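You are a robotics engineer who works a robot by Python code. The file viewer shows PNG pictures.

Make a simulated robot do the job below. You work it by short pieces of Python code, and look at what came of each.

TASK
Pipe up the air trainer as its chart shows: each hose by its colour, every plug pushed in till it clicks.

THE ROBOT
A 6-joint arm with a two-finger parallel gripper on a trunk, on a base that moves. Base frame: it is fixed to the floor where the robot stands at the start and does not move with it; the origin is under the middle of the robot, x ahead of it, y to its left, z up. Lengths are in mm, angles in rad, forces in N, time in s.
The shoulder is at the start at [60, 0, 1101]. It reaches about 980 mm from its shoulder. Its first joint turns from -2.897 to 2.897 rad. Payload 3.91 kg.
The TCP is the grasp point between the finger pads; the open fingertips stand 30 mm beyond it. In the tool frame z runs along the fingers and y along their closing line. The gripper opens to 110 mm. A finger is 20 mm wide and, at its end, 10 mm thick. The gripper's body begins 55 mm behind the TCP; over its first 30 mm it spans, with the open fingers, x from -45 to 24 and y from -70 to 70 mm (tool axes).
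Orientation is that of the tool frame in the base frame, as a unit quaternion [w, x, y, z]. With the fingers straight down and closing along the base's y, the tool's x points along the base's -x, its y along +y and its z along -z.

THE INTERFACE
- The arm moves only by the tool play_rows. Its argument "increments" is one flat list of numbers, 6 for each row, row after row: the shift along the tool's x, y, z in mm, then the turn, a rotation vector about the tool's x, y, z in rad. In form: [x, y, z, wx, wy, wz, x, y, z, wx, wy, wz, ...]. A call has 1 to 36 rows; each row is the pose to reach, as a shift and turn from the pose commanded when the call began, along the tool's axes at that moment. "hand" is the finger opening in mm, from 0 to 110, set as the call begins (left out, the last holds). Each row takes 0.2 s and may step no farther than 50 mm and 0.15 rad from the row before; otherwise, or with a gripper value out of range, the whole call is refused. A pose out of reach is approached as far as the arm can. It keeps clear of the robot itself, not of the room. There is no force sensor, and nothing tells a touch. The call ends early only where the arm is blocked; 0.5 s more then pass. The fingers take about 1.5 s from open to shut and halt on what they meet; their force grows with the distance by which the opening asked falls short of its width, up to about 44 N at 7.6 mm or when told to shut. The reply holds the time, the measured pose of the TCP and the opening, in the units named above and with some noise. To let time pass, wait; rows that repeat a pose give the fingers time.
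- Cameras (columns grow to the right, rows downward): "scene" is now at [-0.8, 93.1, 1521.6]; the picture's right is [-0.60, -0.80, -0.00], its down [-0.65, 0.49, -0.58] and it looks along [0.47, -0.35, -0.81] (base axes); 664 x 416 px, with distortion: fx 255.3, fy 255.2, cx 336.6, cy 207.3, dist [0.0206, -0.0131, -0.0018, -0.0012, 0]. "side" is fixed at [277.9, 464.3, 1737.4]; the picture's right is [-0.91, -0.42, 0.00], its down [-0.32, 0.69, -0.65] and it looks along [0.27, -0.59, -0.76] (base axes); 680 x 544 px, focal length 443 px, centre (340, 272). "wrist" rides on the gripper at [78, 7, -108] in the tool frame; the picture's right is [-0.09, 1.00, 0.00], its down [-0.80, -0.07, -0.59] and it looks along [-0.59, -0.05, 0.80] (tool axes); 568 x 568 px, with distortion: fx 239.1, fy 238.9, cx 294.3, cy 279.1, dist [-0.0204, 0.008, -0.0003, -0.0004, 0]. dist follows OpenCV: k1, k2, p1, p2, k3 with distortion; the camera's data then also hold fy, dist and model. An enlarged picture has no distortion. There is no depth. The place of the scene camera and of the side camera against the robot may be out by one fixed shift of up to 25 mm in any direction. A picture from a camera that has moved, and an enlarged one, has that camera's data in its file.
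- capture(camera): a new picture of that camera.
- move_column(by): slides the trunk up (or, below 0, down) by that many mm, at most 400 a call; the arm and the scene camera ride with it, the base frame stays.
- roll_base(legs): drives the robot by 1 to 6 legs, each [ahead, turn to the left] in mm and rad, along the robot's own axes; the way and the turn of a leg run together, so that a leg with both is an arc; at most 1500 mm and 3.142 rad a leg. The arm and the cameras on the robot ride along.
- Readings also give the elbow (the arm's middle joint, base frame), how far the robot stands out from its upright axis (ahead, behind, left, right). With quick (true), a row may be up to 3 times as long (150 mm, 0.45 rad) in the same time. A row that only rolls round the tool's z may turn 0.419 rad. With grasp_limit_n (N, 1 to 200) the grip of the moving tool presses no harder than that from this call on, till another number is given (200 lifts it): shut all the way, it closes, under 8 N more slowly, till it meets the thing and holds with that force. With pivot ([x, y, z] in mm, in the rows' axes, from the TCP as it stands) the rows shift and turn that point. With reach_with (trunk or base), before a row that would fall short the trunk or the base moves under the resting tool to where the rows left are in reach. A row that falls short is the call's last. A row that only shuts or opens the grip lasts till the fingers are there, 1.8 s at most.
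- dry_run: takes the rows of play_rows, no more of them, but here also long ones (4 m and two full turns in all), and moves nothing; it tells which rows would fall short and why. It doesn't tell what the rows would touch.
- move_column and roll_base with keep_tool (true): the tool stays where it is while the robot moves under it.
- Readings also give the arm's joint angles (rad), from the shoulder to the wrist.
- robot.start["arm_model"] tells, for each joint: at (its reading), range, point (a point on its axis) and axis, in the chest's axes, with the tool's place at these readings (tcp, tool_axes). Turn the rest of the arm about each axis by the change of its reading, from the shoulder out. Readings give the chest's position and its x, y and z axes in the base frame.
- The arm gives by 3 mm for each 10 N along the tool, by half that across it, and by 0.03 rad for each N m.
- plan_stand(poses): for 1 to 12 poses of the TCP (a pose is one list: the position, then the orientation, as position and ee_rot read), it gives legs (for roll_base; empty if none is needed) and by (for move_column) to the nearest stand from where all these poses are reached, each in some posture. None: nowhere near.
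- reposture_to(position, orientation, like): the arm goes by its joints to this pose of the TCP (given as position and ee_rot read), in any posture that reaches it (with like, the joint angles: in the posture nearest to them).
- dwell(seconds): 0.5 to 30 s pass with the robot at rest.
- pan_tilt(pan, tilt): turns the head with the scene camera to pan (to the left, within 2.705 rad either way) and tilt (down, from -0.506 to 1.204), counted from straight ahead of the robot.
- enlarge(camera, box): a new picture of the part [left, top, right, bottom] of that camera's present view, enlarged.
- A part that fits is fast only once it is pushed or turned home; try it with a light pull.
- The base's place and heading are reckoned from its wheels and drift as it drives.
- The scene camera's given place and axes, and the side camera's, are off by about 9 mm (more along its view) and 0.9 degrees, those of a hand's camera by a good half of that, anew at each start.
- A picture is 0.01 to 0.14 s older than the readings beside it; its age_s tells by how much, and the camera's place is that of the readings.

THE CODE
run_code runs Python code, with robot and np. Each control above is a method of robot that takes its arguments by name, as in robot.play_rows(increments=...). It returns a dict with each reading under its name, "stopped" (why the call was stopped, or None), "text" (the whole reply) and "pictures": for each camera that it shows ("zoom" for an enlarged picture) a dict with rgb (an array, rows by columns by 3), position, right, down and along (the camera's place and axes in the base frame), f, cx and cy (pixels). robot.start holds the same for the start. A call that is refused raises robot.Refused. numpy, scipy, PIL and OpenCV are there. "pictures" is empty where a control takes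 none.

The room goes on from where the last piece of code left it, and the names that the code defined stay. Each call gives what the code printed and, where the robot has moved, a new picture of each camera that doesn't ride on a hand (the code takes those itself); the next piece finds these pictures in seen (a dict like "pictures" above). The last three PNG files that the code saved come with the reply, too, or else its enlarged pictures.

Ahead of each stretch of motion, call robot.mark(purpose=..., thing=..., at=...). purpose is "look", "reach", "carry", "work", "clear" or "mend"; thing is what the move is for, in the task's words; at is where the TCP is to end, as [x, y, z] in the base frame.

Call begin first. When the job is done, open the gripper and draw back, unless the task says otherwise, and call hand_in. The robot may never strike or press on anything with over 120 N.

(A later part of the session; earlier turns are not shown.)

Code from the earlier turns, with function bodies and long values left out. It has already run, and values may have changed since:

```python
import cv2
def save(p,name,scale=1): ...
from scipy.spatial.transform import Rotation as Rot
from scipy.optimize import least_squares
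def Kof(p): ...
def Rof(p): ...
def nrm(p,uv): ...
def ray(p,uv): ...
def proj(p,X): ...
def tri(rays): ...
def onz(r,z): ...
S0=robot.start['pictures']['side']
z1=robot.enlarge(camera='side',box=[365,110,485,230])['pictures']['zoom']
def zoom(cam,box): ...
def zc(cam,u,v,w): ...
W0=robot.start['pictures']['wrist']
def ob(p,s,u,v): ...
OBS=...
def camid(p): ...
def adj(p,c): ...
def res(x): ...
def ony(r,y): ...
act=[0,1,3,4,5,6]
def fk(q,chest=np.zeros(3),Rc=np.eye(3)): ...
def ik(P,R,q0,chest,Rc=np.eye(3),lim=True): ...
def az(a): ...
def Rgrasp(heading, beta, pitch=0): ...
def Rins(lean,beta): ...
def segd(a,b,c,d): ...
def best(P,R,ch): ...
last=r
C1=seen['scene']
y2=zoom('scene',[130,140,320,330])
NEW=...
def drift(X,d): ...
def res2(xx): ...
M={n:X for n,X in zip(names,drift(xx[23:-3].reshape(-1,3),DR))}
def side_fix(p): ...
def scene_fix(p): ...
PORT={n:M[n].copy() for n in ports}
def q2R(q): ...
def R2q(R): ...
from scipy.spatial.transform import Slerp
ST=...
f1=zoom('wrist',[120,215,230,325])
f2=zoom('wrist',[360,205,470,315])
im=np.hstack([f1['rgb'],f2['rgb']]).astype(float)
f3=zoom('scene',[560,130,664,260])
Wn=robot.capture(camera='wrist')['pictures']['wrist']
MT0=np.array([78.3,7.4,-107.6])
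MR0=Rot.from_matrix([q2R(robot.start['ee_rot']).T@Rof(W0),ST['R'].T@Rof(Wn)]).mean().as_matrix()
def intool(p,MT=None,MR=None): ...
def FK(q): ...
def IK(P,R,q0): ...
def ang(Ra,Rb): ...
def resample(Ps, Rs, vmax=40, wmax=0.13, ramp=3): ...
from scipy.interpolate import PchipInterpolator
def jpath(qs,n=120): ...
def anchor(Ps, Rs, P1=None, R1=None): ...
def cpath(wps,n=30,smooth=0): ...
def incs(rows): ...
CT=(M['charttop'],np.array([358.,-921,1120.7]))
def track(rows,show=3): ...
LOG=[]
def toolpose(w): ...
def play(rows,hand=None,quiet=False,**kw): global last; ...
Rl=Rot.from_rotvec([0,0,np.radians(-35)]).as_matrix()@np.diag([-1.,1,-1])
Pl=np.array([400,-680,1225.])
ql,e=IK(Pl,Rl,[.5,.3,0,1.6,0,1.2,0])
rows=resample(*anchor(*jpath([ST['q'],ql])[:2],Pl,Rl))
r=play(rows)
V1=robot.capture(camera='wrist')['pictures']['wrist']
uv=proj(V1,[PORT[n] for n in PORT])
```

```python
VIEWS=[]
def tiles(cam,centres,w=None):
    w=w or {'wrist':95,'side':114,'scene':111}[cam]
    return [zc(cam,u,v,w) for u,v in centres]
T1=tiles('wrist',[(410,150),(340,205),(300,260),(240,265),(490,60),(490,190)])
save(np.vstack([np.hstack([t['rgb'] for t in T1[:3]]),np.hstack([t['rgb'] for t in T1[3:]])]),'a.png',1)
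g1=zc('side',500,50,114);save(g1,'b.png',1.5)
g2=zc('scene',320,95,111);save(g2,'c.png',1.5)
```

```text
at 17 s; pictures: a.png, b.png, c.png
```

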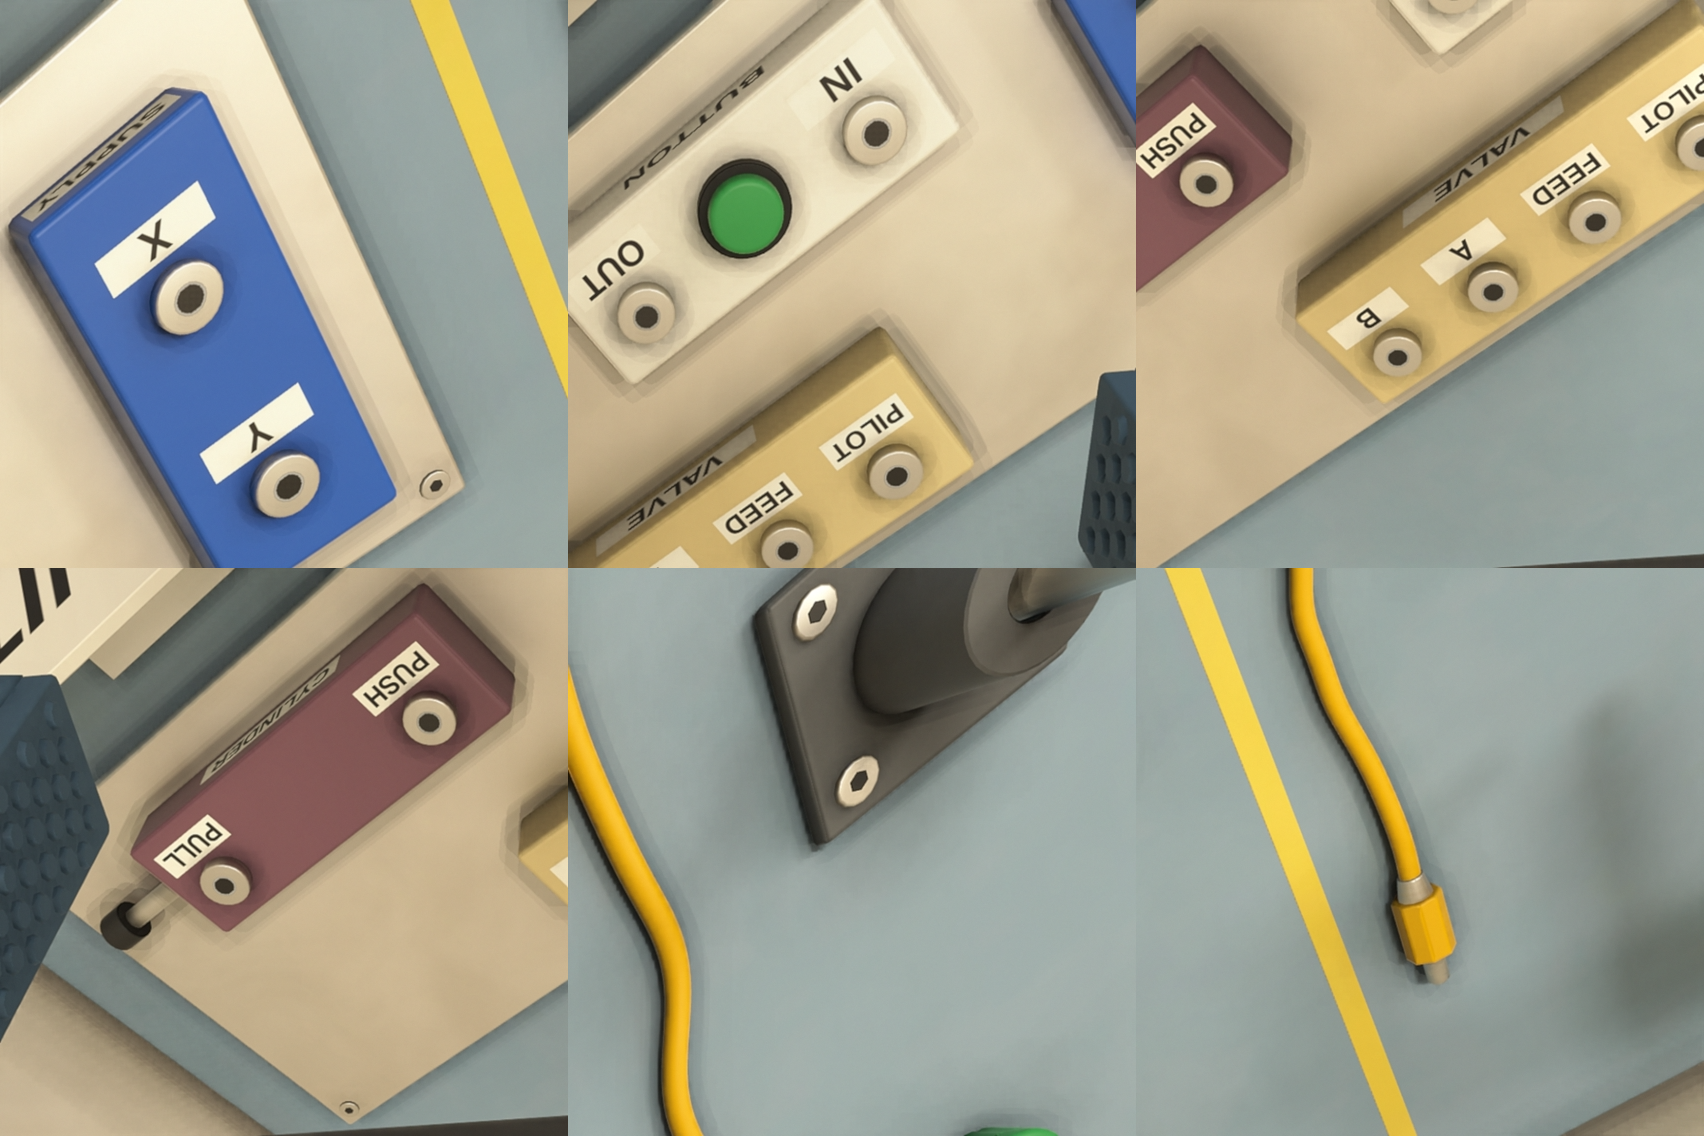

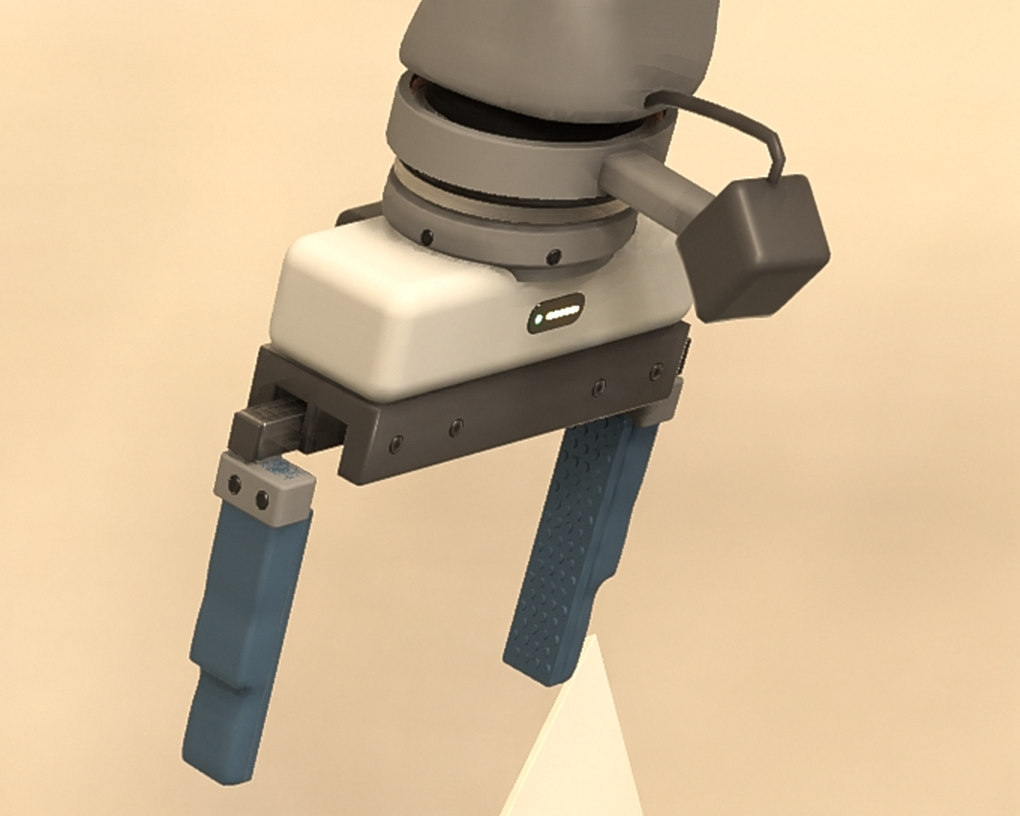

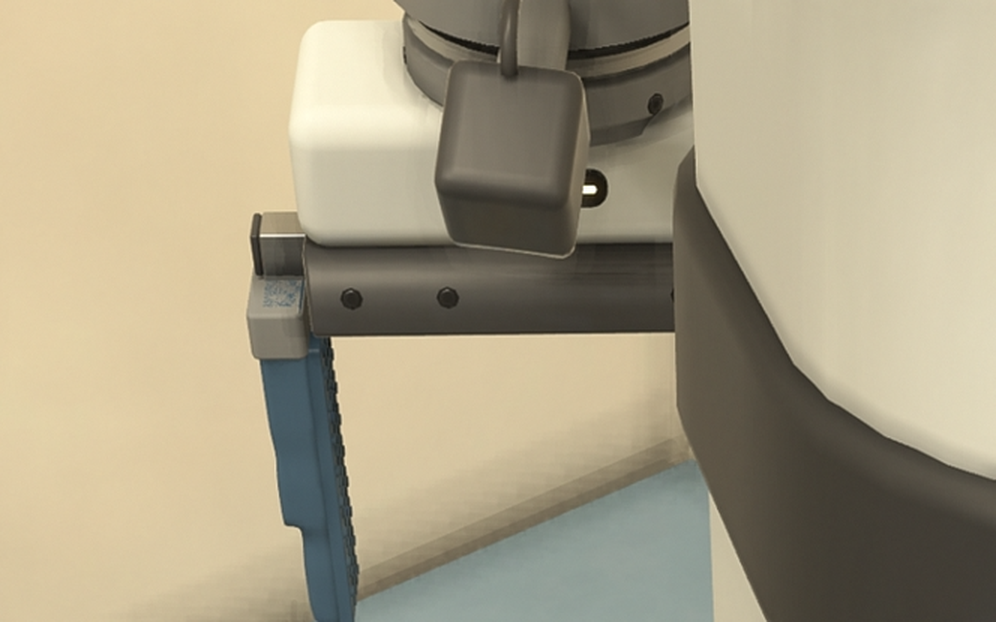

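```python
from scipy.ndimage import map_coordinates
def gray(p): return np.asarray(p['rgb']).astype(np.float32).mean(2)
OFF=0.0  # pixel index = projected coordinate - OFF
def samp(img,uv): return map_coordinates(img,[uv[:,1]-OFF,uv[:,0]-OFF],order=1,mode='nearest')
def findhole(p,X,r=3.7,ro=7.5,search=14,res=.25):
    g=gray(p);n=int((search+ro)/res);a=np.arange(-n,n+1)*res;gx,gy=np.meshgrid(a,a)
    pts=np.c_[gx.ravel()+X[0],gy.ravel()+X[1],np.full(gx.size,X[2])]
    I=samp(g,proj(p,pts)).reshape(gx.shape).astype(np.float32)
    m=int(ro/res);b=np.arange(-m,m+1)*res;rr=np.hypot(*np.meshgrid(b,b))
    k=(rr<r*.85)/-(rr<r*.85).sum()+((rr>r*1.2)&(rr<ro))/((rr>r*1.2)&(rr<ro)).sum()
    S=cv2.matchTemplate(np.log(I+10),k.astype(np.float32),cv2.TM_CCORR);iy,ix=np.unravel_index(S.argmax(),S.shape)
    c=np.array([X[0]+a[ix+m],X[1]+a[iy+m]]);rad=r
    th=np.linspace(0,2*np.pi,48,endpoint=False);D=np.c_[np.cos(th),np.sin(th)];s=np.linspace(.35*r,1.6*r,40)
    for it in range(3):
        Q=c+D[:,None]*s[None,:,None];V=samp(g,proj(p,np.c_[Q.reshape(-1,2),np.full(Q.size//2,X[2])])).reshape(48,-1)
        lo=V[:,:5].mean(1,keepdims=True);hi=V[:,-8:].mean(1,keepdims=True)
        e=s[0]+(np.clip((hi-V)/np.maximum(hi-lo,5),0,1).sum(1)-.5)*(s[1]-s[0])
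        f=least_squares(lambda v:v[2]+D@v[:2]-e,[0,0,r],loss='soft_l1',f_scale=.1);c=c+f.x[:2];rad=f.x[2]
    C=np.array([c[0],c[1],X[2]]);return proj(p,C)[0],C,rad,float(S.max()),float(np.std(f.fun))
LM=dict(PORT)
for n in('ts1','ts2','j1','j2','j3','new','ss'): LM[n]=M[n].copy()
LM['ts3']=onz(ray(side_fix(z1),(350,51)),868.5);LM['ts4']=onz(ray(side_fix(z1),(555,100)),868.5)
LM['j4']=M['j1']+M['j3']-M['j2']
for i,uv in enumerate([(122,521),(140,603),(252,544),(231,466)]): LM['pl%d'%i]=onz(ray(scene_fix(y2),np.array(uv)/1.6),866)
HE=np.zeros(6) # wrist mount correction, tool axes
def mount(): return MT0+HE[:3],Rot.from_rotvec(HE[3:]).as_matrix()@MR0
def wrist_fix(p):
    P,R=toolpose(p);t,m=mount();q=dict(p);q['position']=P+R@t;q['right'],q['down'],q['along']=(R@m).T;return q
FIX={'wrist':wrist_fix,'side':side_fix,'scene':scene_fix}
HO=[] # (camera, view id, landmark, normalised xy, f)
VW={}
def survey(cam,nms,search=14,show=None,minS=.45):
    base=robot.capture(camera=cam)['pictures'][cam];b=FIX[cam](base);H,W=base['rgb'].shape[:2];crops=[]
    vid=(cam,len(VW));VW[vid]={k:v for k,v in base.items() if k!='rgb'};out={}
    for n in nms:
        if (LM[n]-b['position'])@b['along']<20: continue
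        u,v=proj(b,LM[n])[0]
        if not(8<u<W-8 and 8<v<H-8): continue
        z=zc(cam,u,v,W/6);big=n in PORT
        uv,C,rad,S,sd=findhole(FIX[cam](z),LM[n],*((3.7,7.5) if big else (1.9,4.0)),search=search)
        ok=S>minS and sd<.22 and abs(rad-(3.7 if big else 1.9))<.6
        print(n,C-LM[n],'r%.2f S%.2f sd%.2f'%(rad,S,sd),'' if ok else 'REJ')
        if ok: HO.append((cam,vid,n,nrm(z,uv)[0],z['f']));out[n]=C
        c=np.ascontiguousarray(z['rgb']).copy();cv2.drawMarker(c,(int(round(uv[0])),int(round(uv[1]))),(0,255,0) if ok else (255,0,0),0,8,1)
        h=90;c=cv2.getRectSubPix(c,(2*h,2*h),(float(uv[0]),float(uv[1])));cv2.putText(c,n,(3,15),0,.5,(255,0,255),1);crops.append(c)
    if show and crops:
        while len(crops)%7: crops.append(crops[0]*0)
        save(np.vstack([np.hstack(crops[i:i+7]) for i in range(0,len(crops),7)]),show)
    return out
o=survey('wrist',list(LM),search=18,show='a.png')
o=survey('side',list(LM),search=8,show='b.png',minS=.3)
o=survey('scene',['j1','j2','j3','j4','pl0','pl1','pl2','pl3','new','ss','ts1','ts2','PILOT','FEED','A','B'],search=8,show='c.png',minS=.25)
```

```text
Y [ 5.18 10.98  0.  ] r3.58 S1.11 sd0.06 
X [ 3.55 10.55  0.  ] r3.67 S1.05 sd0.05 
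IN [4.22 8.25 0.  ] r3.67 S1.04 sd0.05 
OUT [4.96 7.04 0.  ] r3.66 S1.03 sd0.05 
PILOT [6.78 8.19 0.  ] r3.53 S1.08 sd0.06 
FEED [7.45 7.41 0.  ] r3.57 S1.08 sd0.06 
A [7.67 6.86 0.  ] r3.57 S1.06 sd0.05 
B [7.9  5.85 0.  ] r3.56 S1.06 sd0.05 
PUSH [6.8  5.51 0.  ] r3.62 S1.05 sd0.05 
PULL [7.74 5.24 0.  ] r3.46 S1.07 sd0.05 
ts1 [ 2.42 11.33  0.  ] r1.80 S1.00 sd0.07 
ts2 [ 4.89 12.05  0.  ] r1.81 S0.99 sd0.07 
j1 [-2.58 18.11  0.  ] r1.61 S0.54 sd0.27 REJ
j3 [ 1.21 12.83  0.  ] r1.83 S0.97 sd0.07 
ts3 [9.18 6.55 0.  ] r1.69 S0.88 sd0.04 
ts4 [14.87 14.16  0.  ] r1.53 S0.17 sd0.20 REJ
j4 [ 1.48 15.59  0.  ] r1.81 S1.13 sd0.07 
Y [ 0.44 -2.1   0.  ] r3.31 S0.97 sd0.05 
X [-0.06 -2.14  0.  ] r3.32 S0.97 sd0.05 
IN [ 0.02 -2.98  0.  ] r3.29 S0.95 sd0.05 
OUT [-0.15 -3.1   0.  ] r3.38 S0.93 sd0.06 
PILOT [ 0.62 -2.94  0.  ] r3.30 S0.91 sd0.05 
FEED [ 0.96 -3.16  0.  ] r3.36 S0.92 sd0.06 
A [ 0.81 -3.08  0.  ] r3.40 S0.91 sd0.06 
B [ 0.65 -3.74  0.  ] r3.37 S0.88 sd0.07 
PUSH [ 0.6  -3.44  0.  ] r3.41 S0.90 sd0.06 
PULL [ 0.43 -2.81  0.  ] r3.23 S0.81 sd0.07 
ts1 [ 0.08 -0.93  0.  ] r1.65 S0.85 sd0.06 
ts2 [ 0.17 -0.79  0.  ] r1.65 S0.88 sd0.06 
j1 [ 0.01 -0.95  0.  ] r1.69 S0.94 sd0.05 
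j2 [ 0.37 -0.61  0.  ] r1.74 S0.81 sd0.09 
j3 [ 0.33 -0.78  0.  ] r1.69 S0.92 sd0.06 
new [ 0.21 -0.1   0.  ] r1.72 S0.94 sd0.06 
ss [ 0.41 -0.45  0.  ] r1.63 S0.91 sd0.06 
ts3 [ 0.12 -1.56  0.  ] r1.63 S0.73 sd0.09 
ts4 [-0.06 -0.84  0.  ] r1.64 S0.78 sd0.10 
j4 [ 4.89 -4.9   0.  ] r2.17 S0.33 sd0.62 REJ
pl0 [-1.05 -4.36  0.  ] r1.71 S0.95 sd0.09 
pl1 [-1.72 -3.43  0.  ] r1.72 S0.95 sd0.08 
pl2 [ 0.6  -3.03  0.  ] r1.72 S0.95 sd0.08 
pl3 [ 0.52 -2.4   0.  ] r1.71 S0.96 sd0.07 
j1 [1.39 1.67 0.  ] r1.76 S0.86 sd0.06 
j2 [0.67 0.2  0.  ] r1.75 S0.94 sd0.06 
j3 [ 0.97 -0.24  0.  ] r1.72 S0.87 sd0.05 
j4 [1.31 1.35 0.  ] r1.75 S1.01 sd0.05 
pl0 [-0.09 -0.15  0.  ] r1.77 S0.95 sd0.07 
pl1 [-0.81  0.8   0.  ] r1.79 S0.96 sd0.06 
pl2 [1.61 1.04 0.  ] r1.78 S0.93 sd0.06 
pl3 [1.56 1.64 0.  ] r1.77 S0.98 sd0.05 
new [-1.28 -0.    0.  ] r1.79 S0.90 sd0.07 
ss [1.09 0.65 0.  ] r1.69 S0.89 sd0.03 
ts1 [1.39 0.14 0.  ] r1.74 S0.93 sd0.04 
ts2 [ 1.38 -0.17  0.  ] r1.68 S0.87 sd0.04 
PILOT [ 2.85 -1.7   0.  ] r3.39 S1.01 sd0.06 
FEED [ 3.31 -1.94  0.  ] r3.45 S1.02 sd0.06 
A [ 3.43 -2.    0.  ] r3.47 S1.00 sd0.06 
B [ 3.2  -2.39  0.  ] r3.48 S0.99 sd0.05
at 17 s; pictures: a.png, b.png, c.png
```

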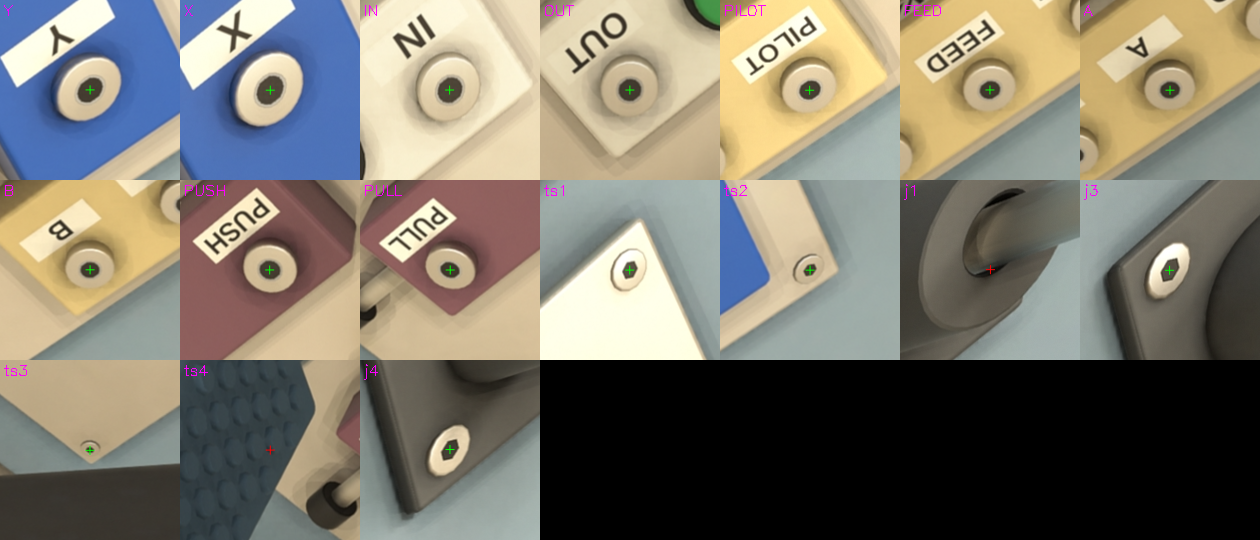

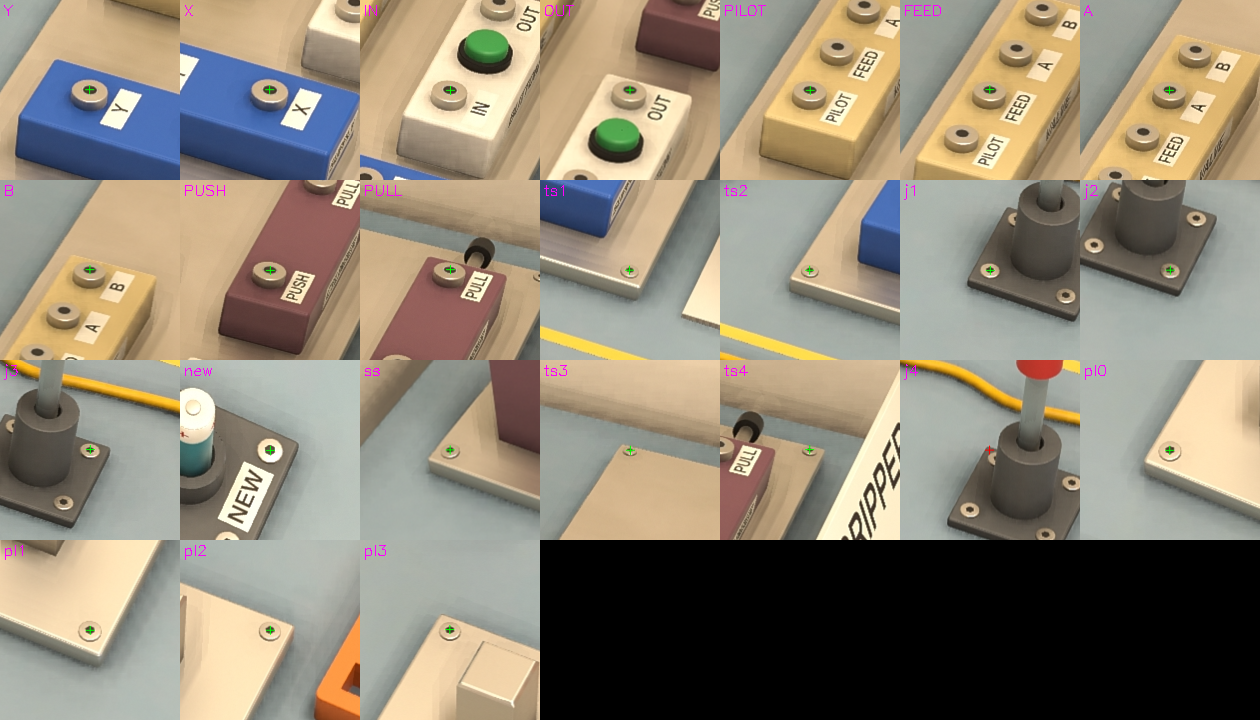

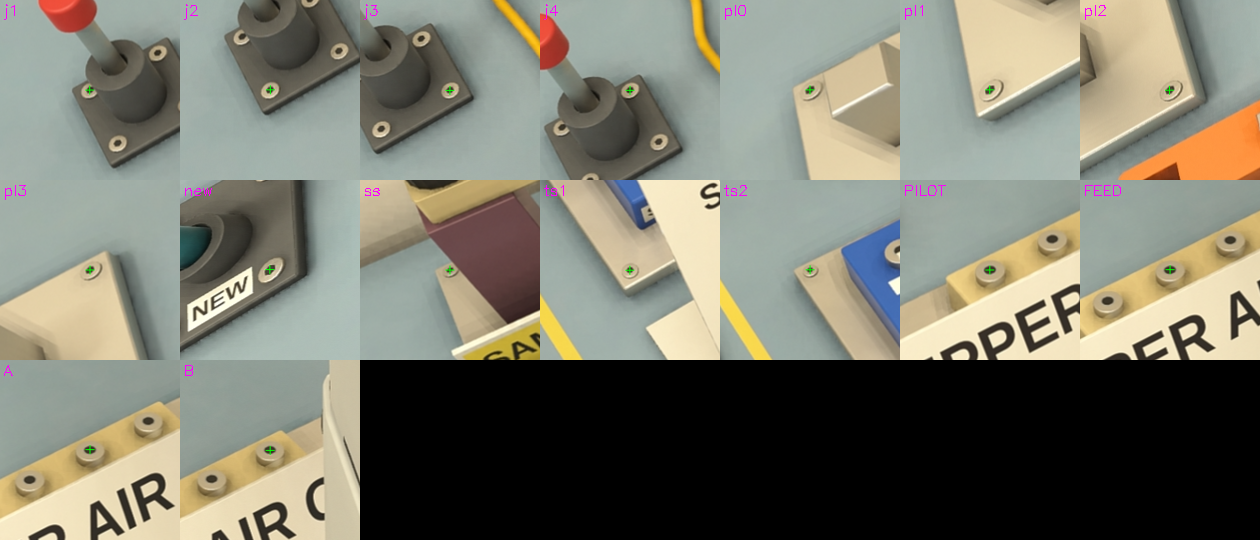

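```python
w1=zoom('wrist',[90,290,210,410]);w2=zoom('wrist',[355,270,475,390]);save(np.hstack([w1['rgb'],w2['rgb']]),'a.png',1.3)
```

```text
at 17 s; pictures: a.png
```

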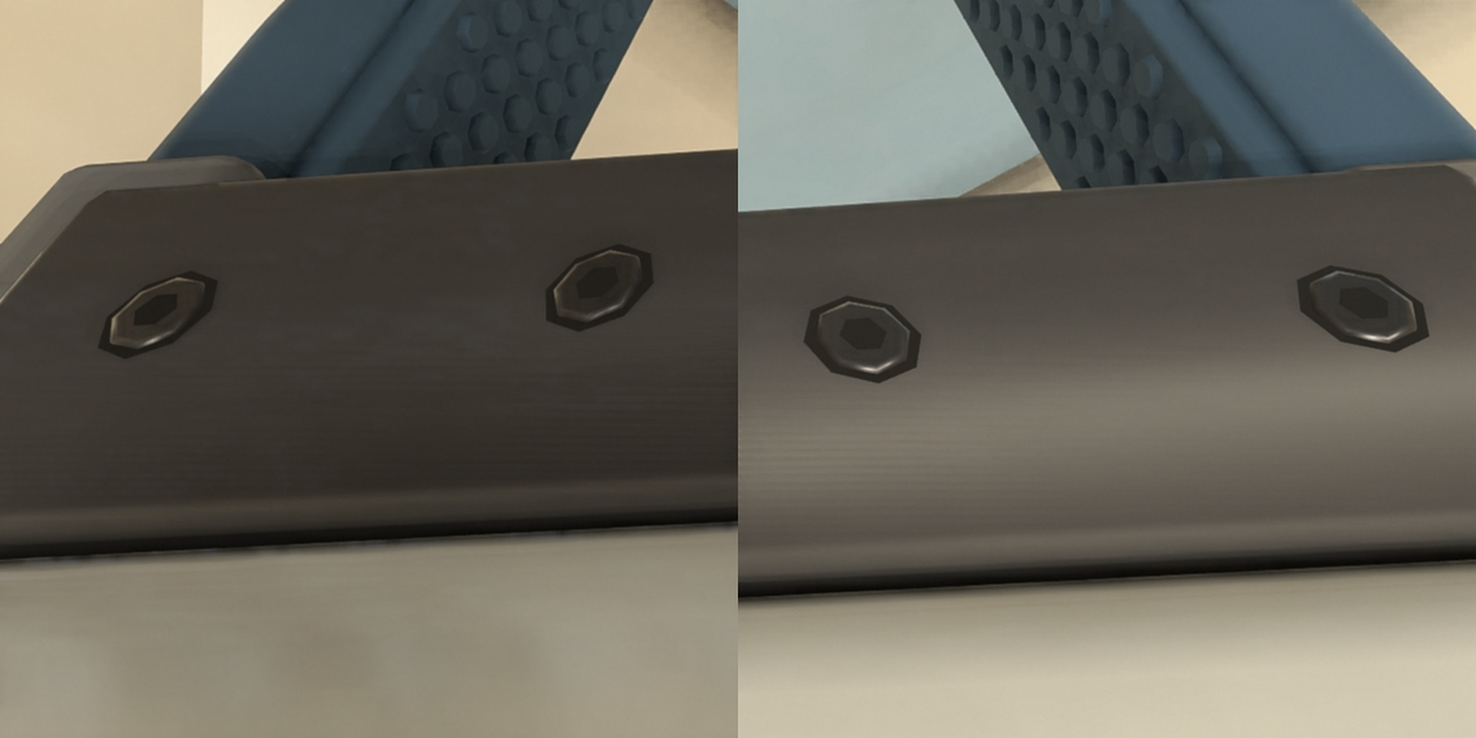

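```python
def nxy(p,s,u,v,du=0): return nrm(p,((u-du+.5)/s-.5,(v+.5)/s-.5))[0]
# tool-fixed features seen by the wrist camera: (name, xy, f)
TW=[('s0',nxy(w1,1.3,155,309),w1['f']),('s1',nxy(w1,1.3,598,283),w1['f']),('s2',nxy(w2,1.3,863,333,738.4),w2['f']),('s3',nxy(w2,1.3,1364,304,738.4),w2['f']),
('pm+',nxy(f1,1.4,591,149),f1['f']/2),('pm-',nxy(f1,1.4,657,335),f1['f']/2),('pp+',nxy(f2,1.4,952,111,795.2),f2['f']/2),('pp-',nxy(f2,1.4,925,318,795.2),f2['f']/2)]
TE=[(nxy(f1,1.4,453,727),-1,-1),(nxy(f2,1.4,1143,691,795.2),-1,1),(nxy(f1,1.4,180,738),1,-1),(nxy(f2,1.4,1362,676,795.2),1,1)]
v1=('wrist',0)
TO=[('side',v1,n,nxy(g1,1.5,*uv),g1['f']/2) for n,uv in {'s3':(396,444),'s2':(457,427),'s1':(598,387),'s0':(656,372),'pm-':(502,661),'pm+':(553,688),'pp+':(252,782)}.items()]
TO+=[('scene',v1,n,nxy(g2,1.5,*uv),g2['f']/2) for n,uv in {'s3':(351,298),'s2':(448,297)}.items()]
Sb=side_fix(S0);Cb=scene_fix(C1)
CAMB={'side':(np.array(Sb['position']),Rof(Sb)),'scene':(np.array(Cb['position']),Rof(Cb))}
CAMC={'side':np.zeros(6),'scene':np.zeros(6)}
def fixed_fix(cam):
    def f(p):
        q=dict(p);P,R=CAMB[cam];c=CAMC[cam];q['position']=P+c[:3]
        if cam=='scene': q['position']=q['position']+[0,0,p['position'][2]-C1['position'][2]]
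        q['right'],q['down'],q['along']=(Rot.from_rotvec(c[3:]).as_matrix()@R).T;return q
    return f
FIX['side']=fixed_fix('side');FIX['scene']=fixed_fix('scene')
TG=np.array([22,-64,23,47,9.8,29.8]) # screws x,z,y1,y2 ; pad half width, tip z
def tfeat(n,g):
    if n[0]=='s': return np.array([g[0],[-g[3],-g[2],g[2],g[3]][int(n[1])],g[1]])
    return np.array([g[4]*(1 if n[2]=='+' else -1),54.9*(1 if n[1]=='p' else -1),g[5]])
VP={}
def bundle(sp=.5,sr=.001,verbose=True):
    global HE,TG
    ln=[n for n in LM if sum(o[2]==n for o in HO)>=1];wv=[v for v in VW if v[0]=='wrist'];li={n:i for i,n in enumerate(ln)}
    TP={v:toolpose(VW[v]) for v in wv}
    groups={}
    for cam,v,n,xy,f in HO: groups.setdefault(v,[]).append((li[n],*xy,f))
    groups={v:np.array(g) for v,g in groups.items()}
    rv=lambda w:Rot.from_rotvec(w).as_matrix()
    L0=np.array([LM[n] for n in ln])
    def un(x): return x[:6],{'side':x[6:12],'scene':x[12:18]},x[18:24],x[24:24+6*len(wv)].reshape(-1,6),x[24+6*len(wv):].reshape(-1,3)
    def f(x,dbg=False):
        he,cm,g,vp,X=un(x);t=MT0+he[:3];m=rv(he[3:])@MR0;r=[]
        tp={v:(TP[v][0]+vp[i,:3],rv(vp[i,3:])@TP[v][1]) for i,v in enumerate(wv)}
        cp={c:(CAMB[c][0]+cm[c][:3],rv(cm[c][3:])@CAMB[c][1]) for c in cm}
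        for v,G in groups.items():
            P,R=(tp[v][0]+tp[v][1]@t,tp[v][1]@m) if v[0]=='wrist' else cp[v[0]]
            c=(X[G[:,0].astype(int)]-P)@R;e=(c[:,:2]/c[:,2:]-G[:,1:3])*G[:,3:]/.5;r+=list(e.ravel())
            if dbg: print(v,len(G),'rms px %.2f'%(.5*np.sqrt((e**2).mean())),(vp[wv.index(v)]*[1,1,1,1e3,1e3,1e3]) if v[0]=='wrist' else '')
        k=len(r)
        for n,xy,ff in TW: c=(tfeat(n,g)-t)@m;r+=list((c[:2]/c[2]-xy)*ff/1.)
        for xy,sx,sy in TE: d=m@[*xy,1];p=t+d*(54.9*sy-t[1])/d[1];r.append((p[0]-sx*g[4])/.3)
        for cam,v,n,xy,ff in TO: c=(tp[v][0]+tp[v][1]@tfeat(n,g)-cp[cam][0])@cp[cam][1];r+=list((c[:2]/c[2]-xy)*ff/1.)
        if dbg: print('tool feat',np.array(r[k:]))
        r+=list(he/[5,5,5,.008,.008,.008])+[(g[4]-9.9)/.3,(g[5]-29.9)/.5]
        for c in cm: r+=list(cm[c]/[20,20,20,.02,.02,.02])
        r+=list((vp/[sp,sp,sp,sr,sr,sr]).ravel())+list(((X-L0)/30).ravel())
        for grp in(list(PORT),['ts1','ts2','ts3','ts4'],['j1','j2','j3','j4'],['pl0','pl1','pl2','pl3']):
            z=X[[li[n] for n in grp if n in li],2];r+=list((z-z.mean())/.05)
        return np.array(r)
    x0=np.r_[HE,CAMC['side'],CAMC['scene'],TG,np.ravel([VP.get(v,np.zeros(6)) for v in wv]),L0.ravel()]
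    s=least_squares(f,x0,x_scale='jac',loss='soft_l1',f_scale=2,max_nfev=40);he,cm,g,vp,X=un(s.x)
    HE=he.copy();TG=g.copy();CAMC.update({k:v.copy() for k,v in cm.items()});VP.update(dict(zip(wv,vp.copy())))
    for n,p in zip(ln,X):
        LM[n]=p.copy()
        if n in PORT: PORT[n]=p.copy()
    sd=np.sqrt(np.diag(np.linalg.inv(s.jac.T@s.jac)))
    if verbose:
        f(s.x,True);print('cost',s.cost,'HE',HE*[1,1,1,1e3,1e3,1e3],'sd',sd[:6]*[1,1,1,1e3,1e3,1e3],'TG',TG,{k:v*[1,1,1,1e3,1e3,1e3] for k,v in CAMC.items()})
        print({n:LM[n] for n in ln});print('sd LM0',sd[24+6*len(wv):][:3])
bundle()
def tri2(a,b): return tri([ray(FIX['side'](a[0]),a[1]),ray(FIX['scene'](b[0]),b[1])])
for n in('tape1b','tape2','gAtip','rAtip','yBtip','kAtip','charttop','jtop'): print(n,*tri2(OBS[n][0],NEW[n]))
```

```text
('wrist', 0) 15 rms px 0.06 [-0.06 -0.01 -0.06 -0.15  0.04 -0.02]
('side', 1) 23 rms px 0.07 
('scene', 2) 16 rms px 0.09 
tool feat [ 0.19  0.16 -0.15 -0.62 -0.08  0.91  0.14 -0.32 -0.15 -0.26  0.08  0.32  0.06  0.31 -0.07 -1.25 -0.06  1.45  0.17 -1.24  0.27  0.16 -0.05  0.25
  0.44  0.36  0.24  0.03 -0.29 -0.5  -1.46 -0.34 -0.19 -0.93  0.08  0.1  -0.08  0.05]
cost 10.98512076252442 HE [-7.83  0.97  3.13  1.47 -5.37  3.12] sd [0.22 0.16 0.59 0.93 1.73 1.17] TG [ 22.96 -62.58  24.83  45.29   9.62  29.93] {'side': array([-1.1 , -9.48, -1.03,  0.57, -4.17,  8.3 ]), 'scene': array([11.06, -1.05, -1.15, -0.21, -2.44,  4.71])}
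{'Y': array([ 561.94, -552.46,  909.  ]), 'X': array([ 498.82, -552.24,  909.  ]), 'IN': array([ 482.7 , -635.95,  909.  ]), 'OUT': array([ 482.41, -718.67,  909.  ]), 'PILOT': array([ 577.12, -689.51,  909.  ]), 'FEED': array([ 576.91, -732.85,  909.  ]), 'A': array([ 576.72, -776.17,  909.  ]), 'B': array([ 576.5 , -819.49,  909.  ]), 'PUSH': array([ 482.02, -823.03,  909.  ]), 'PULL': array([ 481.61, -925.42,  909.  ]), 'ts1': array([ 441.94, -510.64,  876.75]), 'ts2': array([ 607.46, -511.21,  876.75]), 'j1': array([ 479.05, -347.18,  872.85]), 'j2': array([ 443.47, -346.99,  872.85]), 'j3': array([ 443.39, -382.56,  872.85]), 'new': array([382.35,  95.56, 872.91]), 'ss': array([ 789.89, -240.12,  876.81]), 'ts3': array([ 605.45, -997.69,  876.75]), 'ts4': array([ 439.86, -997.04,  876.75]), 'j4': array([ 478.85, -382.67,  872.85]), 'pl0': array([539.43, -51.83, 876.86]), 'pl1': array([464.49, -51.57, 876.86]), 'pl2': array([ 464.13, -126.43,  876.86]), 'pl3': array([ 539.04, -126.75,  876.86])}
sd LM0 [1.16 0.84 1.95]
tape1b [832.96  27.96 864.44] [1.4495839084488216, 1.4495839084485418]
tape2 [ 208.6  -461.63  868.21] [1.1366383308216408, 1.1366383308217174]
gAtip [ 271.68 -324.8   871.51] [0.6705131373066058, 0.6705131373065328]
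rAtip [ 328.05 -405.8   871.74] [0.8880204750116324, 0.8880204750116064]
yBtip [ 357.79 -425.57  872.09] [0.7638273100806515, 0.7638273100807638]
kAtip [ 242.   -158.42  869.37] [0.8253308710678019, 0.8253308710677539]
charttop [ 371.72 -503.44 1125.98] [1.0859536689148193, 1.08595366891482]
jtop [ 462.93 -363.15  968.59] [0.04656109261443084, 0.046561092614388705]
at 17 s; pictures: none, as the robot has not moved
```

```python
ZT=866.0
def dn(beta): b=np.radians(beta);return np.array([np.sin(b),0,np.cos(b)]),np.array([-np.cos(b),0,np.sin(b)])
def grasp_pose(F,heading,beta=40,pitch=0,clear=1.0,ax=6.0,front=31):
    d,n=dn(beta);R=Rgrasp(heading,beta,pitch);low=n@[-10,0,30]
    Ft=front*d+(low-(ax-clear))*n
    return np.array(F)-R@Ft,R
F=np.array([271.5,-324.5,ZT+6])-13.5*az(-92.3)
Pg,Rg=grasp_pose(F,-92.3);Pp=Pg+[0,8,60]
qp,e=IK(Pp,Rg,[-1,.9,0,2.1,-.5,.9,0]);print(Pg,qp,e)
Rv=Rgrasp(-125,72);Pv=np.array([365,-400,1195.]);qv,e=IK(Pv,Rv,(ST['q']+qp)/2);print(qv,e)
rows=resample(*anchor(*jpath([ST['q'],qv,qp])[:2],Pp,Rg));track(rows,2)
GP=np.array([[x,y,z] for x in(-24,24) for y in(-62,0,62) for z in(-55,-105)]+[[-45,0,-85],[-45,0,-105]]+[[x,y,z] for x in(58,98) for y in(-10,26) for z in(-95,-140)]+[[x,y,30] for x in(-10,10) for y in(-30,30)],float)
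def chartdist(X):
    # distance of points to the chart board
    A=np.array([372,-503,1126.]);u=np.array([-4,-417,0.]);v=np.array([225-372,0,868-1126.]);X=np.atleast_2d(X)-A
    a=np.clip(X@u/(u@u),0,1);b=np.clip(X@v/(v@v),0,1);return np.linalg.norm(X-a[:,None]*u-b[:,None]*v,axis=1).min()
CT=(np.array([372,-503,1126.]),np.array([368,-920,1126.]))
print([round(chartdist(P+GP@R.T)) for P,R in rows]);print(robot.dry_run(increments=incs(rows))['text'])
```

```text
[ 273.29 -280.04  893.94] [-0.99  0.75  0.    2.09 -0.44  1.14 -0.17] 4.1504553738659283e-13
[-0.37  0.06  0.    2.09 -0.18  1.27 -0.51] 2.596778411841867e-13
0 [ 401. -673. 1224.] [ 0.47  0.06  1.97 -0.    1.12  0.11] e0.0 dq0.03 chart fore 311 tool 83
2 [ 404. -637. 1218.] [ 0.38  0.05  1.99 -0.02  1.15  0.  ] e0.0 dq0.06 chart fore 307 tool 79
4 [ 404. -594. 1212.] [ 0.26  0.05  2.01 -0.04  1.18 -0.12] e0.0 dq0.06 chart fore 302 tool 73
6 [ 400. -552. 1206.] [ 0.14  0.05  2.03 -0.06  1.21 -0.24] e0.0 dq0.06 chart fore 296 tool 65
8 [ 393. -510. 1201.] [ 0.01  0.05  2.06 -0.09  1.23 -0.35] e0.0 dq0.07 chart fore 289 tool 56
10 [ 382. -468. 1197.] [-0.13  0.05  2.07 -0.12  1.25 -0.44] e0.0 dq0.07 chart fore 289 tool 59
12 [ 370. -421. 1195.] [-0.29  0.05  2.09 -0.16  1.27 -0.5 ] e0.0 dq0.09 chart fore 303 tool 89
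14 [ 356. -363. 1183.] [-0.5   0.09  2.09 -0.22  1.26 -0.5 ] e0.0 dq0.11 chart fore 329 tool 136
16 [ 340. -313. 1128.] [-0.69  0.26  2.09 -0.29  1.24 -0.44] e0.0 dq0.09 chart fore 342 tool 180
18 [ 318. -283. 1060.] [-0.82  0.45  2.09 -0.35  1.21 -0.36] e0.0 dq0.10 chart fore 355 tool 225
20 [ 289. -272.  989.] [-0.94  0.65  2.09 -0.41  1.17 -0.24] e0.0 dq0.10 chart fore 372 tool 271
22 [ 273. -272.  954.] [-0.99  0.75  2.09 -0.44  1.14 -0.17] e0.0 dq0.03 chart fore 381 tool 294
[68, 67, 65, 63, 60, 57, 53, 50, 51, 49, 47, 51, 66, 90, 114, 138, 160, 177, 190, 198, 203, 203, 203]
every row is in reach
at 17 s; pictures: scene, side
```

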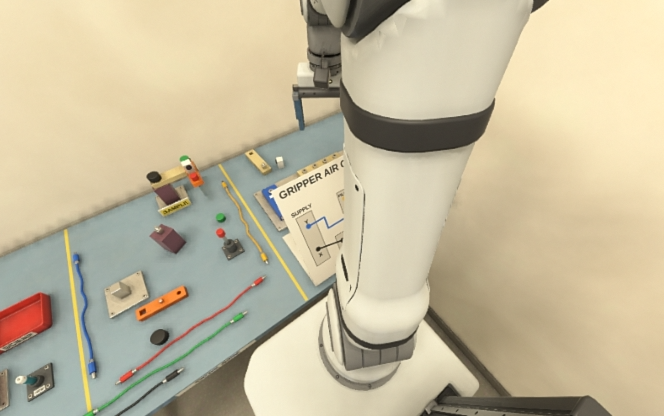

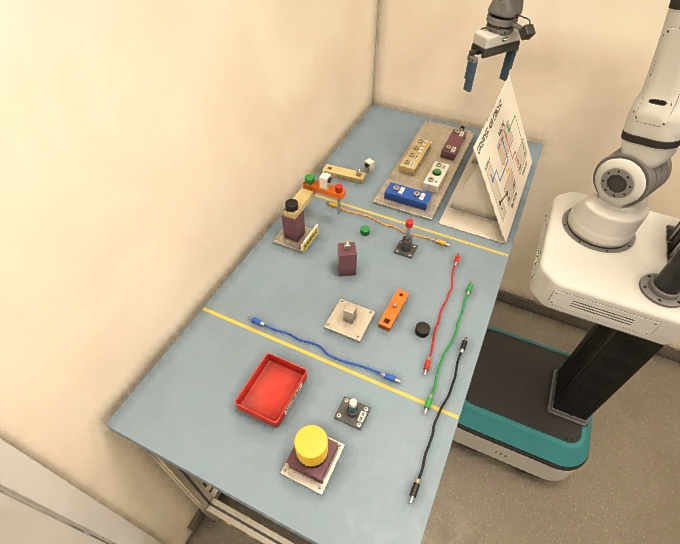

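```python
robot.mark(purpose='reach',thing='green hose plug',at=[float(v) for v in Pg])
r=play(rows,hand=30)
V=robot.capture(camera='wrist')['pictures']['wrist'];save(V,'a.png',1.5)
def zat(cam,X,w=None):
    b=FIX[cam](robot.capture(camera=cam)['pictures'][cam]);u,v=proj(b,X)[0]
    return zc(cam,u,v,w or b['rgb'].shape[1]/6)
zp=zat('wrist',F-5*az(-92.3));save(zp,'b.png',1.7)
o=survey('wrist',['j1','j2','j3','j4','ts1','ts2','X','Y','IN'],search=8,show='c.png')
```

```text
t 22.0 cmd [ 273.29 -272.04  953.94] meas-cmd [-0.69 -0.86 -1.54] cam-cmd [ 0.53  1.86 -1.71] rot mrad [-3.17  4.    0.81] grip 30.4 q [-0.99  0.76  2.08 -0.44  1.15 -0.17] chest [ -23.2 -491.9 1160.9]
j1 [-6.36  8.79  0.  ] r1.75 S0.66 sd0.07 
j2 [-5.46  8.8   0.  ] r1.77 S0.52 sd0.07 
j3 [-4.   4.8  0. ] r1.23 S0.21 sd0.57 REJ
j4 [ 8.71 -0.28  0.  ] r1.31 S0.52 sd0.41 REJ
ts1 [ 3.08 -7.12  0.  ] r1.07 S0.01 sd0.16 REJ
X [-2.38  5.65  0.  ] r2.80 S0.12 sd1.01 REJ
at 22 s; pictures: scene, side, a.png, b.png, c.png
```

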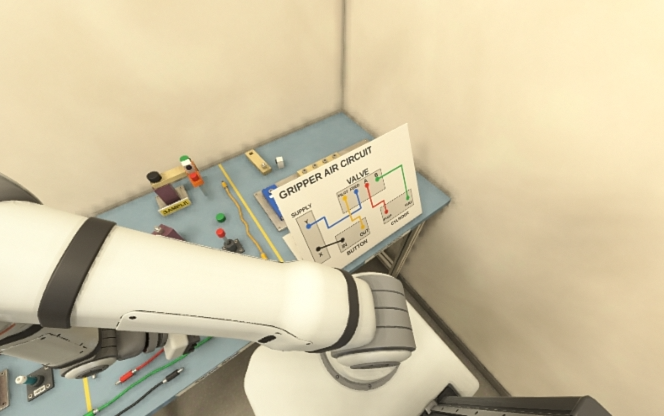

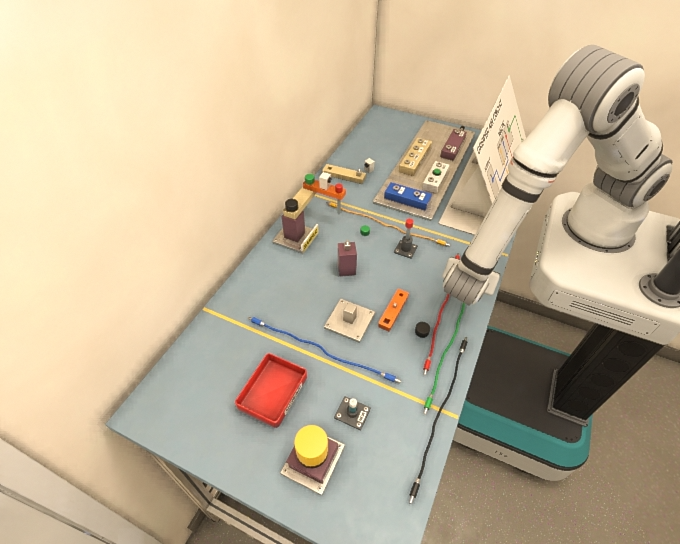

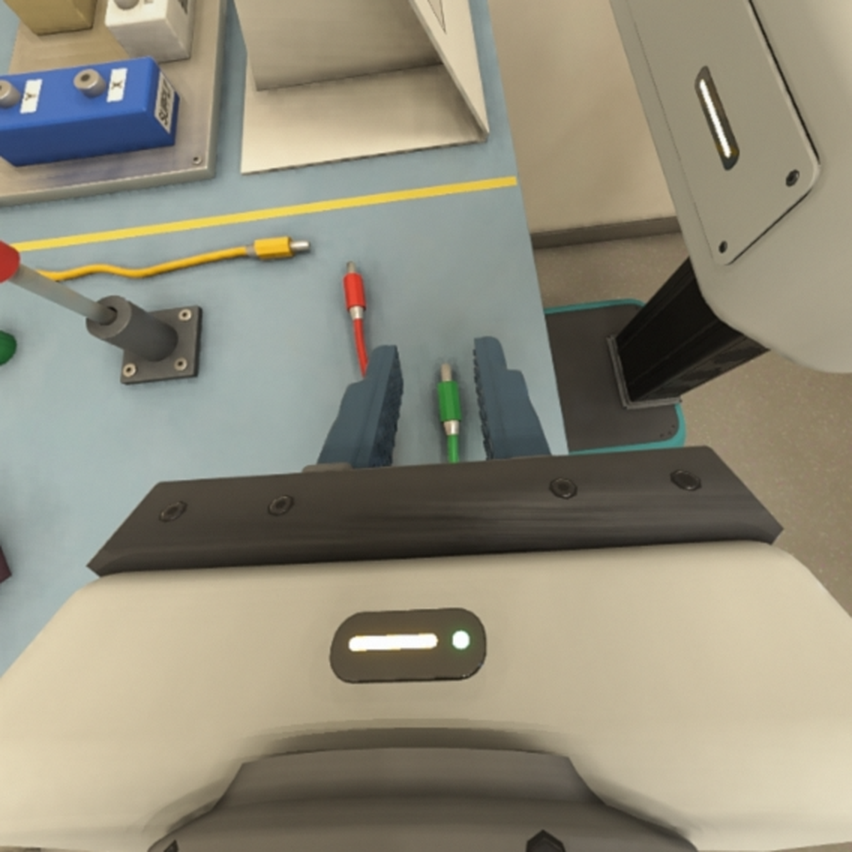

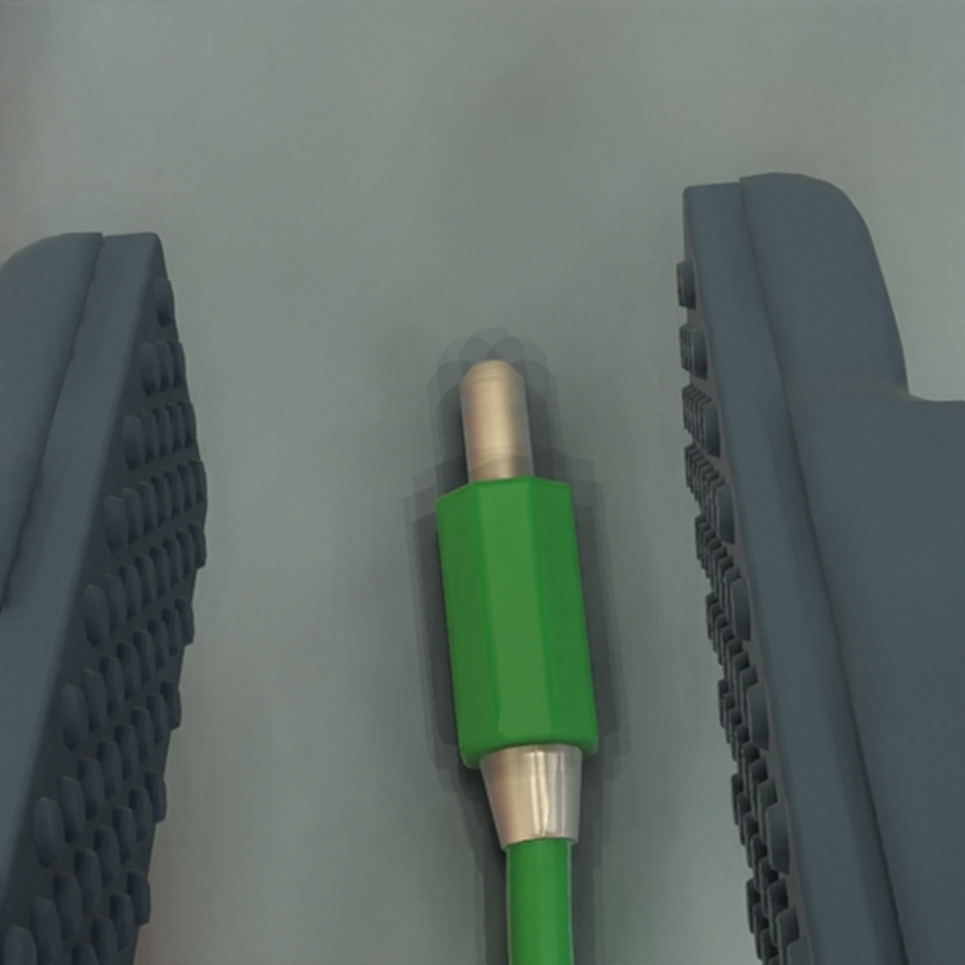

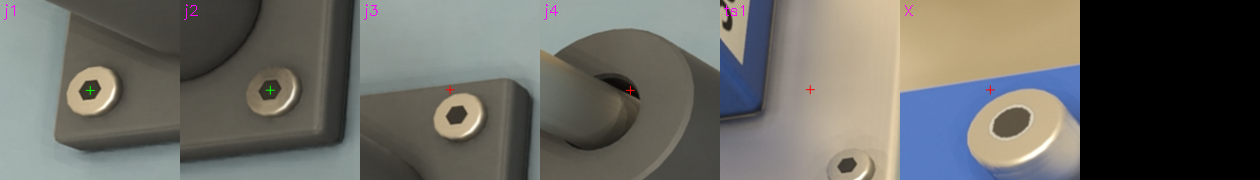

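```python
HO[:]=[o for o in HO if o[1]!=('wrist',3)];del VW[('wrist',3)]
o=survey('wrist',['j1','j2','j3','ts1','X','Y','IN'],search=20,show='c.png')
bundle(sp=2,sr=.005)
for l in LOG: 
    P,R=toolpose(l[4]);p,r_,_=fk(l[5],l[6],l[7]);print('cam-fk',P-p,1000*Rot.from_matrix(R@r_.T).as_rotvec(),'meas-fk',l[2]-p,1000*Rot.from_matrix(l[3]@r_.T).as_rotvec())
```

```text
j1 [-6.36  8.79  0.  ] r1.75 S1.03 sd0.07 
j2 [-5.46  8.8   0.  ] r1.77 S0.74 sd0.07 
j3 [-5.54  9.71  0.  ] r1.74 S1.00 sd0.07 
ts1 [-5.54 12.27  0.  ] r1.75 S0.86 sd0.07 
X [-7.52 14.21  0.  ] r3.30 S0.68 sd0.05 
('wrist', 0) 15 rms px 0.07 [-0.84  2.22 -1.31 -0.68 -0.21 -0.69]
('side', 1) 23 rms px 0.08 
('scene', 2) 16 rms px 0.11 
('wrist', 3) 5 rms px 0.07 [ 0.76 -2.69  1.77  0.97 -0.59 -0.  ]
tool feat [ 0.19  0.17 -0.12 -0.62 -0.06  0.9   0.16 -0.34 -0.02 -0.28  0.19  0.28 -0.13  0.32 -0.24 -1.27 -0.02  1.58  0.19 -1.15  0.44  0.2   0.05  0.3
  0.36  0.44  0.09  0.12 -0.23 -0.78 -1.47 -0.65  0.24 -1.35  0.06  0.03 -0.21 -0.02]
cost 12.481014533821146 HE [-7.84  0.97  3.08  1.43 -5.01  3.1 ] sd [0.3  0.18 0.63 1.02 2.61 1.2 ] TG [ 22.92 -62.58  24.85  45.33   9.62  29.99] {'side': array([-1.76, -1.81, -0.17,  0.57, -4.25,  7.72]), 'scene': array([ 8.65,  2.4 , -1.4 , -0.31, -2.56,  4.22])}
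{'Y': array([ 562.19, -550.04,  905.83]), 'X': array([ 498.78, -549.78,  905.83]), 'IN': array([ 482.53, -633.86,  905.83]), 'OUT': array([ 482.19, -716.97,  905.83]), 'PILOT': array([ 577.36, -687.73,  905.83]), 'FEED': array([ 577.13, -731.28,  905.83]), 'A': array([ 576.91, -774.8 ,  905.83]), 'B': array([ 576.68, -818.33,  905.83]), 'PUSH': array([ 481.73, -821.82,  905.83]), 'PULL': array([ 481.27, -924.72,  905.83]), 'ts1': array([ 441.66, -507.95,  873.33]), 'ts2': array([ 607.99, -508.63,  873.33]), 'j1': array([ 479.03, -343.81,  869.32]), 'j2': array([ 443.37, -343.59,  869.33]), 'j3': array([ 443.22, -379.22,  869.32]), 'new': array([382.15, 101.24, 869.28]), 'ss': array([ 791.54, -236.33,  873.35]), 'ts3': array([ 605.71, -997.53,  873.33]), 'ts4': array([ 439.27, -996.82,  873.33]), 'j4': array([ 478.86, -379.36,  869.32]), 'pl0': array([539.93, -46.98, 873.32]), 'pl1': array([464.61, -46.68, 873.32]), 'pl2': array([ 464.21, -121.91,  873.32]), 'pl3': array([ 539.5 , -122.27,  873.32])}
sd LM0 [1.79 1.91 1.98]
cam-fk [ 1.05 -1.16  0.73] [-0.93 -3.9   0.54] meas-fk [ 0.92 -0.89 -0.54] [-1.24 -0.97 -0.48]
cam-fk [ 0.43  0.62 -0.76] [-0.4  -0.87  1.85] meas-fk [-0.78 -2.11 -0.6 ] [-0.55 -0.61  3.35]
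at 22 s; pictures: c.png
```

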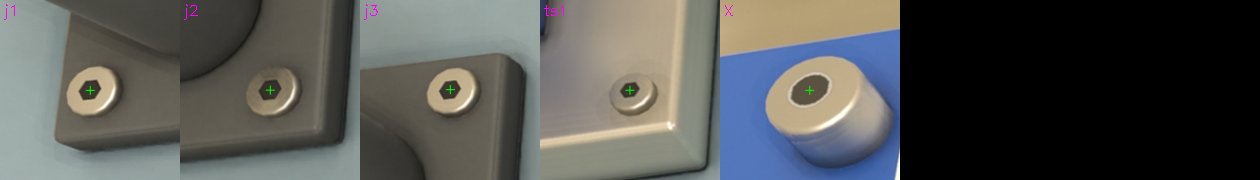

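```python
zy=zc('wrist',186,166,60);zr=zc('wrist',236,196,60);zt=zc('wrist',335,122,60);zgp=zc('wrist',299,267,60)
def enh(a):
    a=np.asarray(a).astype(float);lo,hi=np.percentile(a,1),np.percentile(a,99.5);return np.clip((a-lo)/(hi-lo)*255,0,255).astype('uint8')
save(np.vstack([np.hstack([enh(zy['rgb']),enh(zr['rgb'])]),np.hstack([enh(zt['rgb']),enh(zgp['rgb'])])]),'a.png',1.2)
st=zc('side',500,250,60);save(st,'b.png',1)
sg=zc('side',428,400,40);save(sg,'c.png',1)
```

```text
at 22 s; pictures: a.png, b.png, c.png
```

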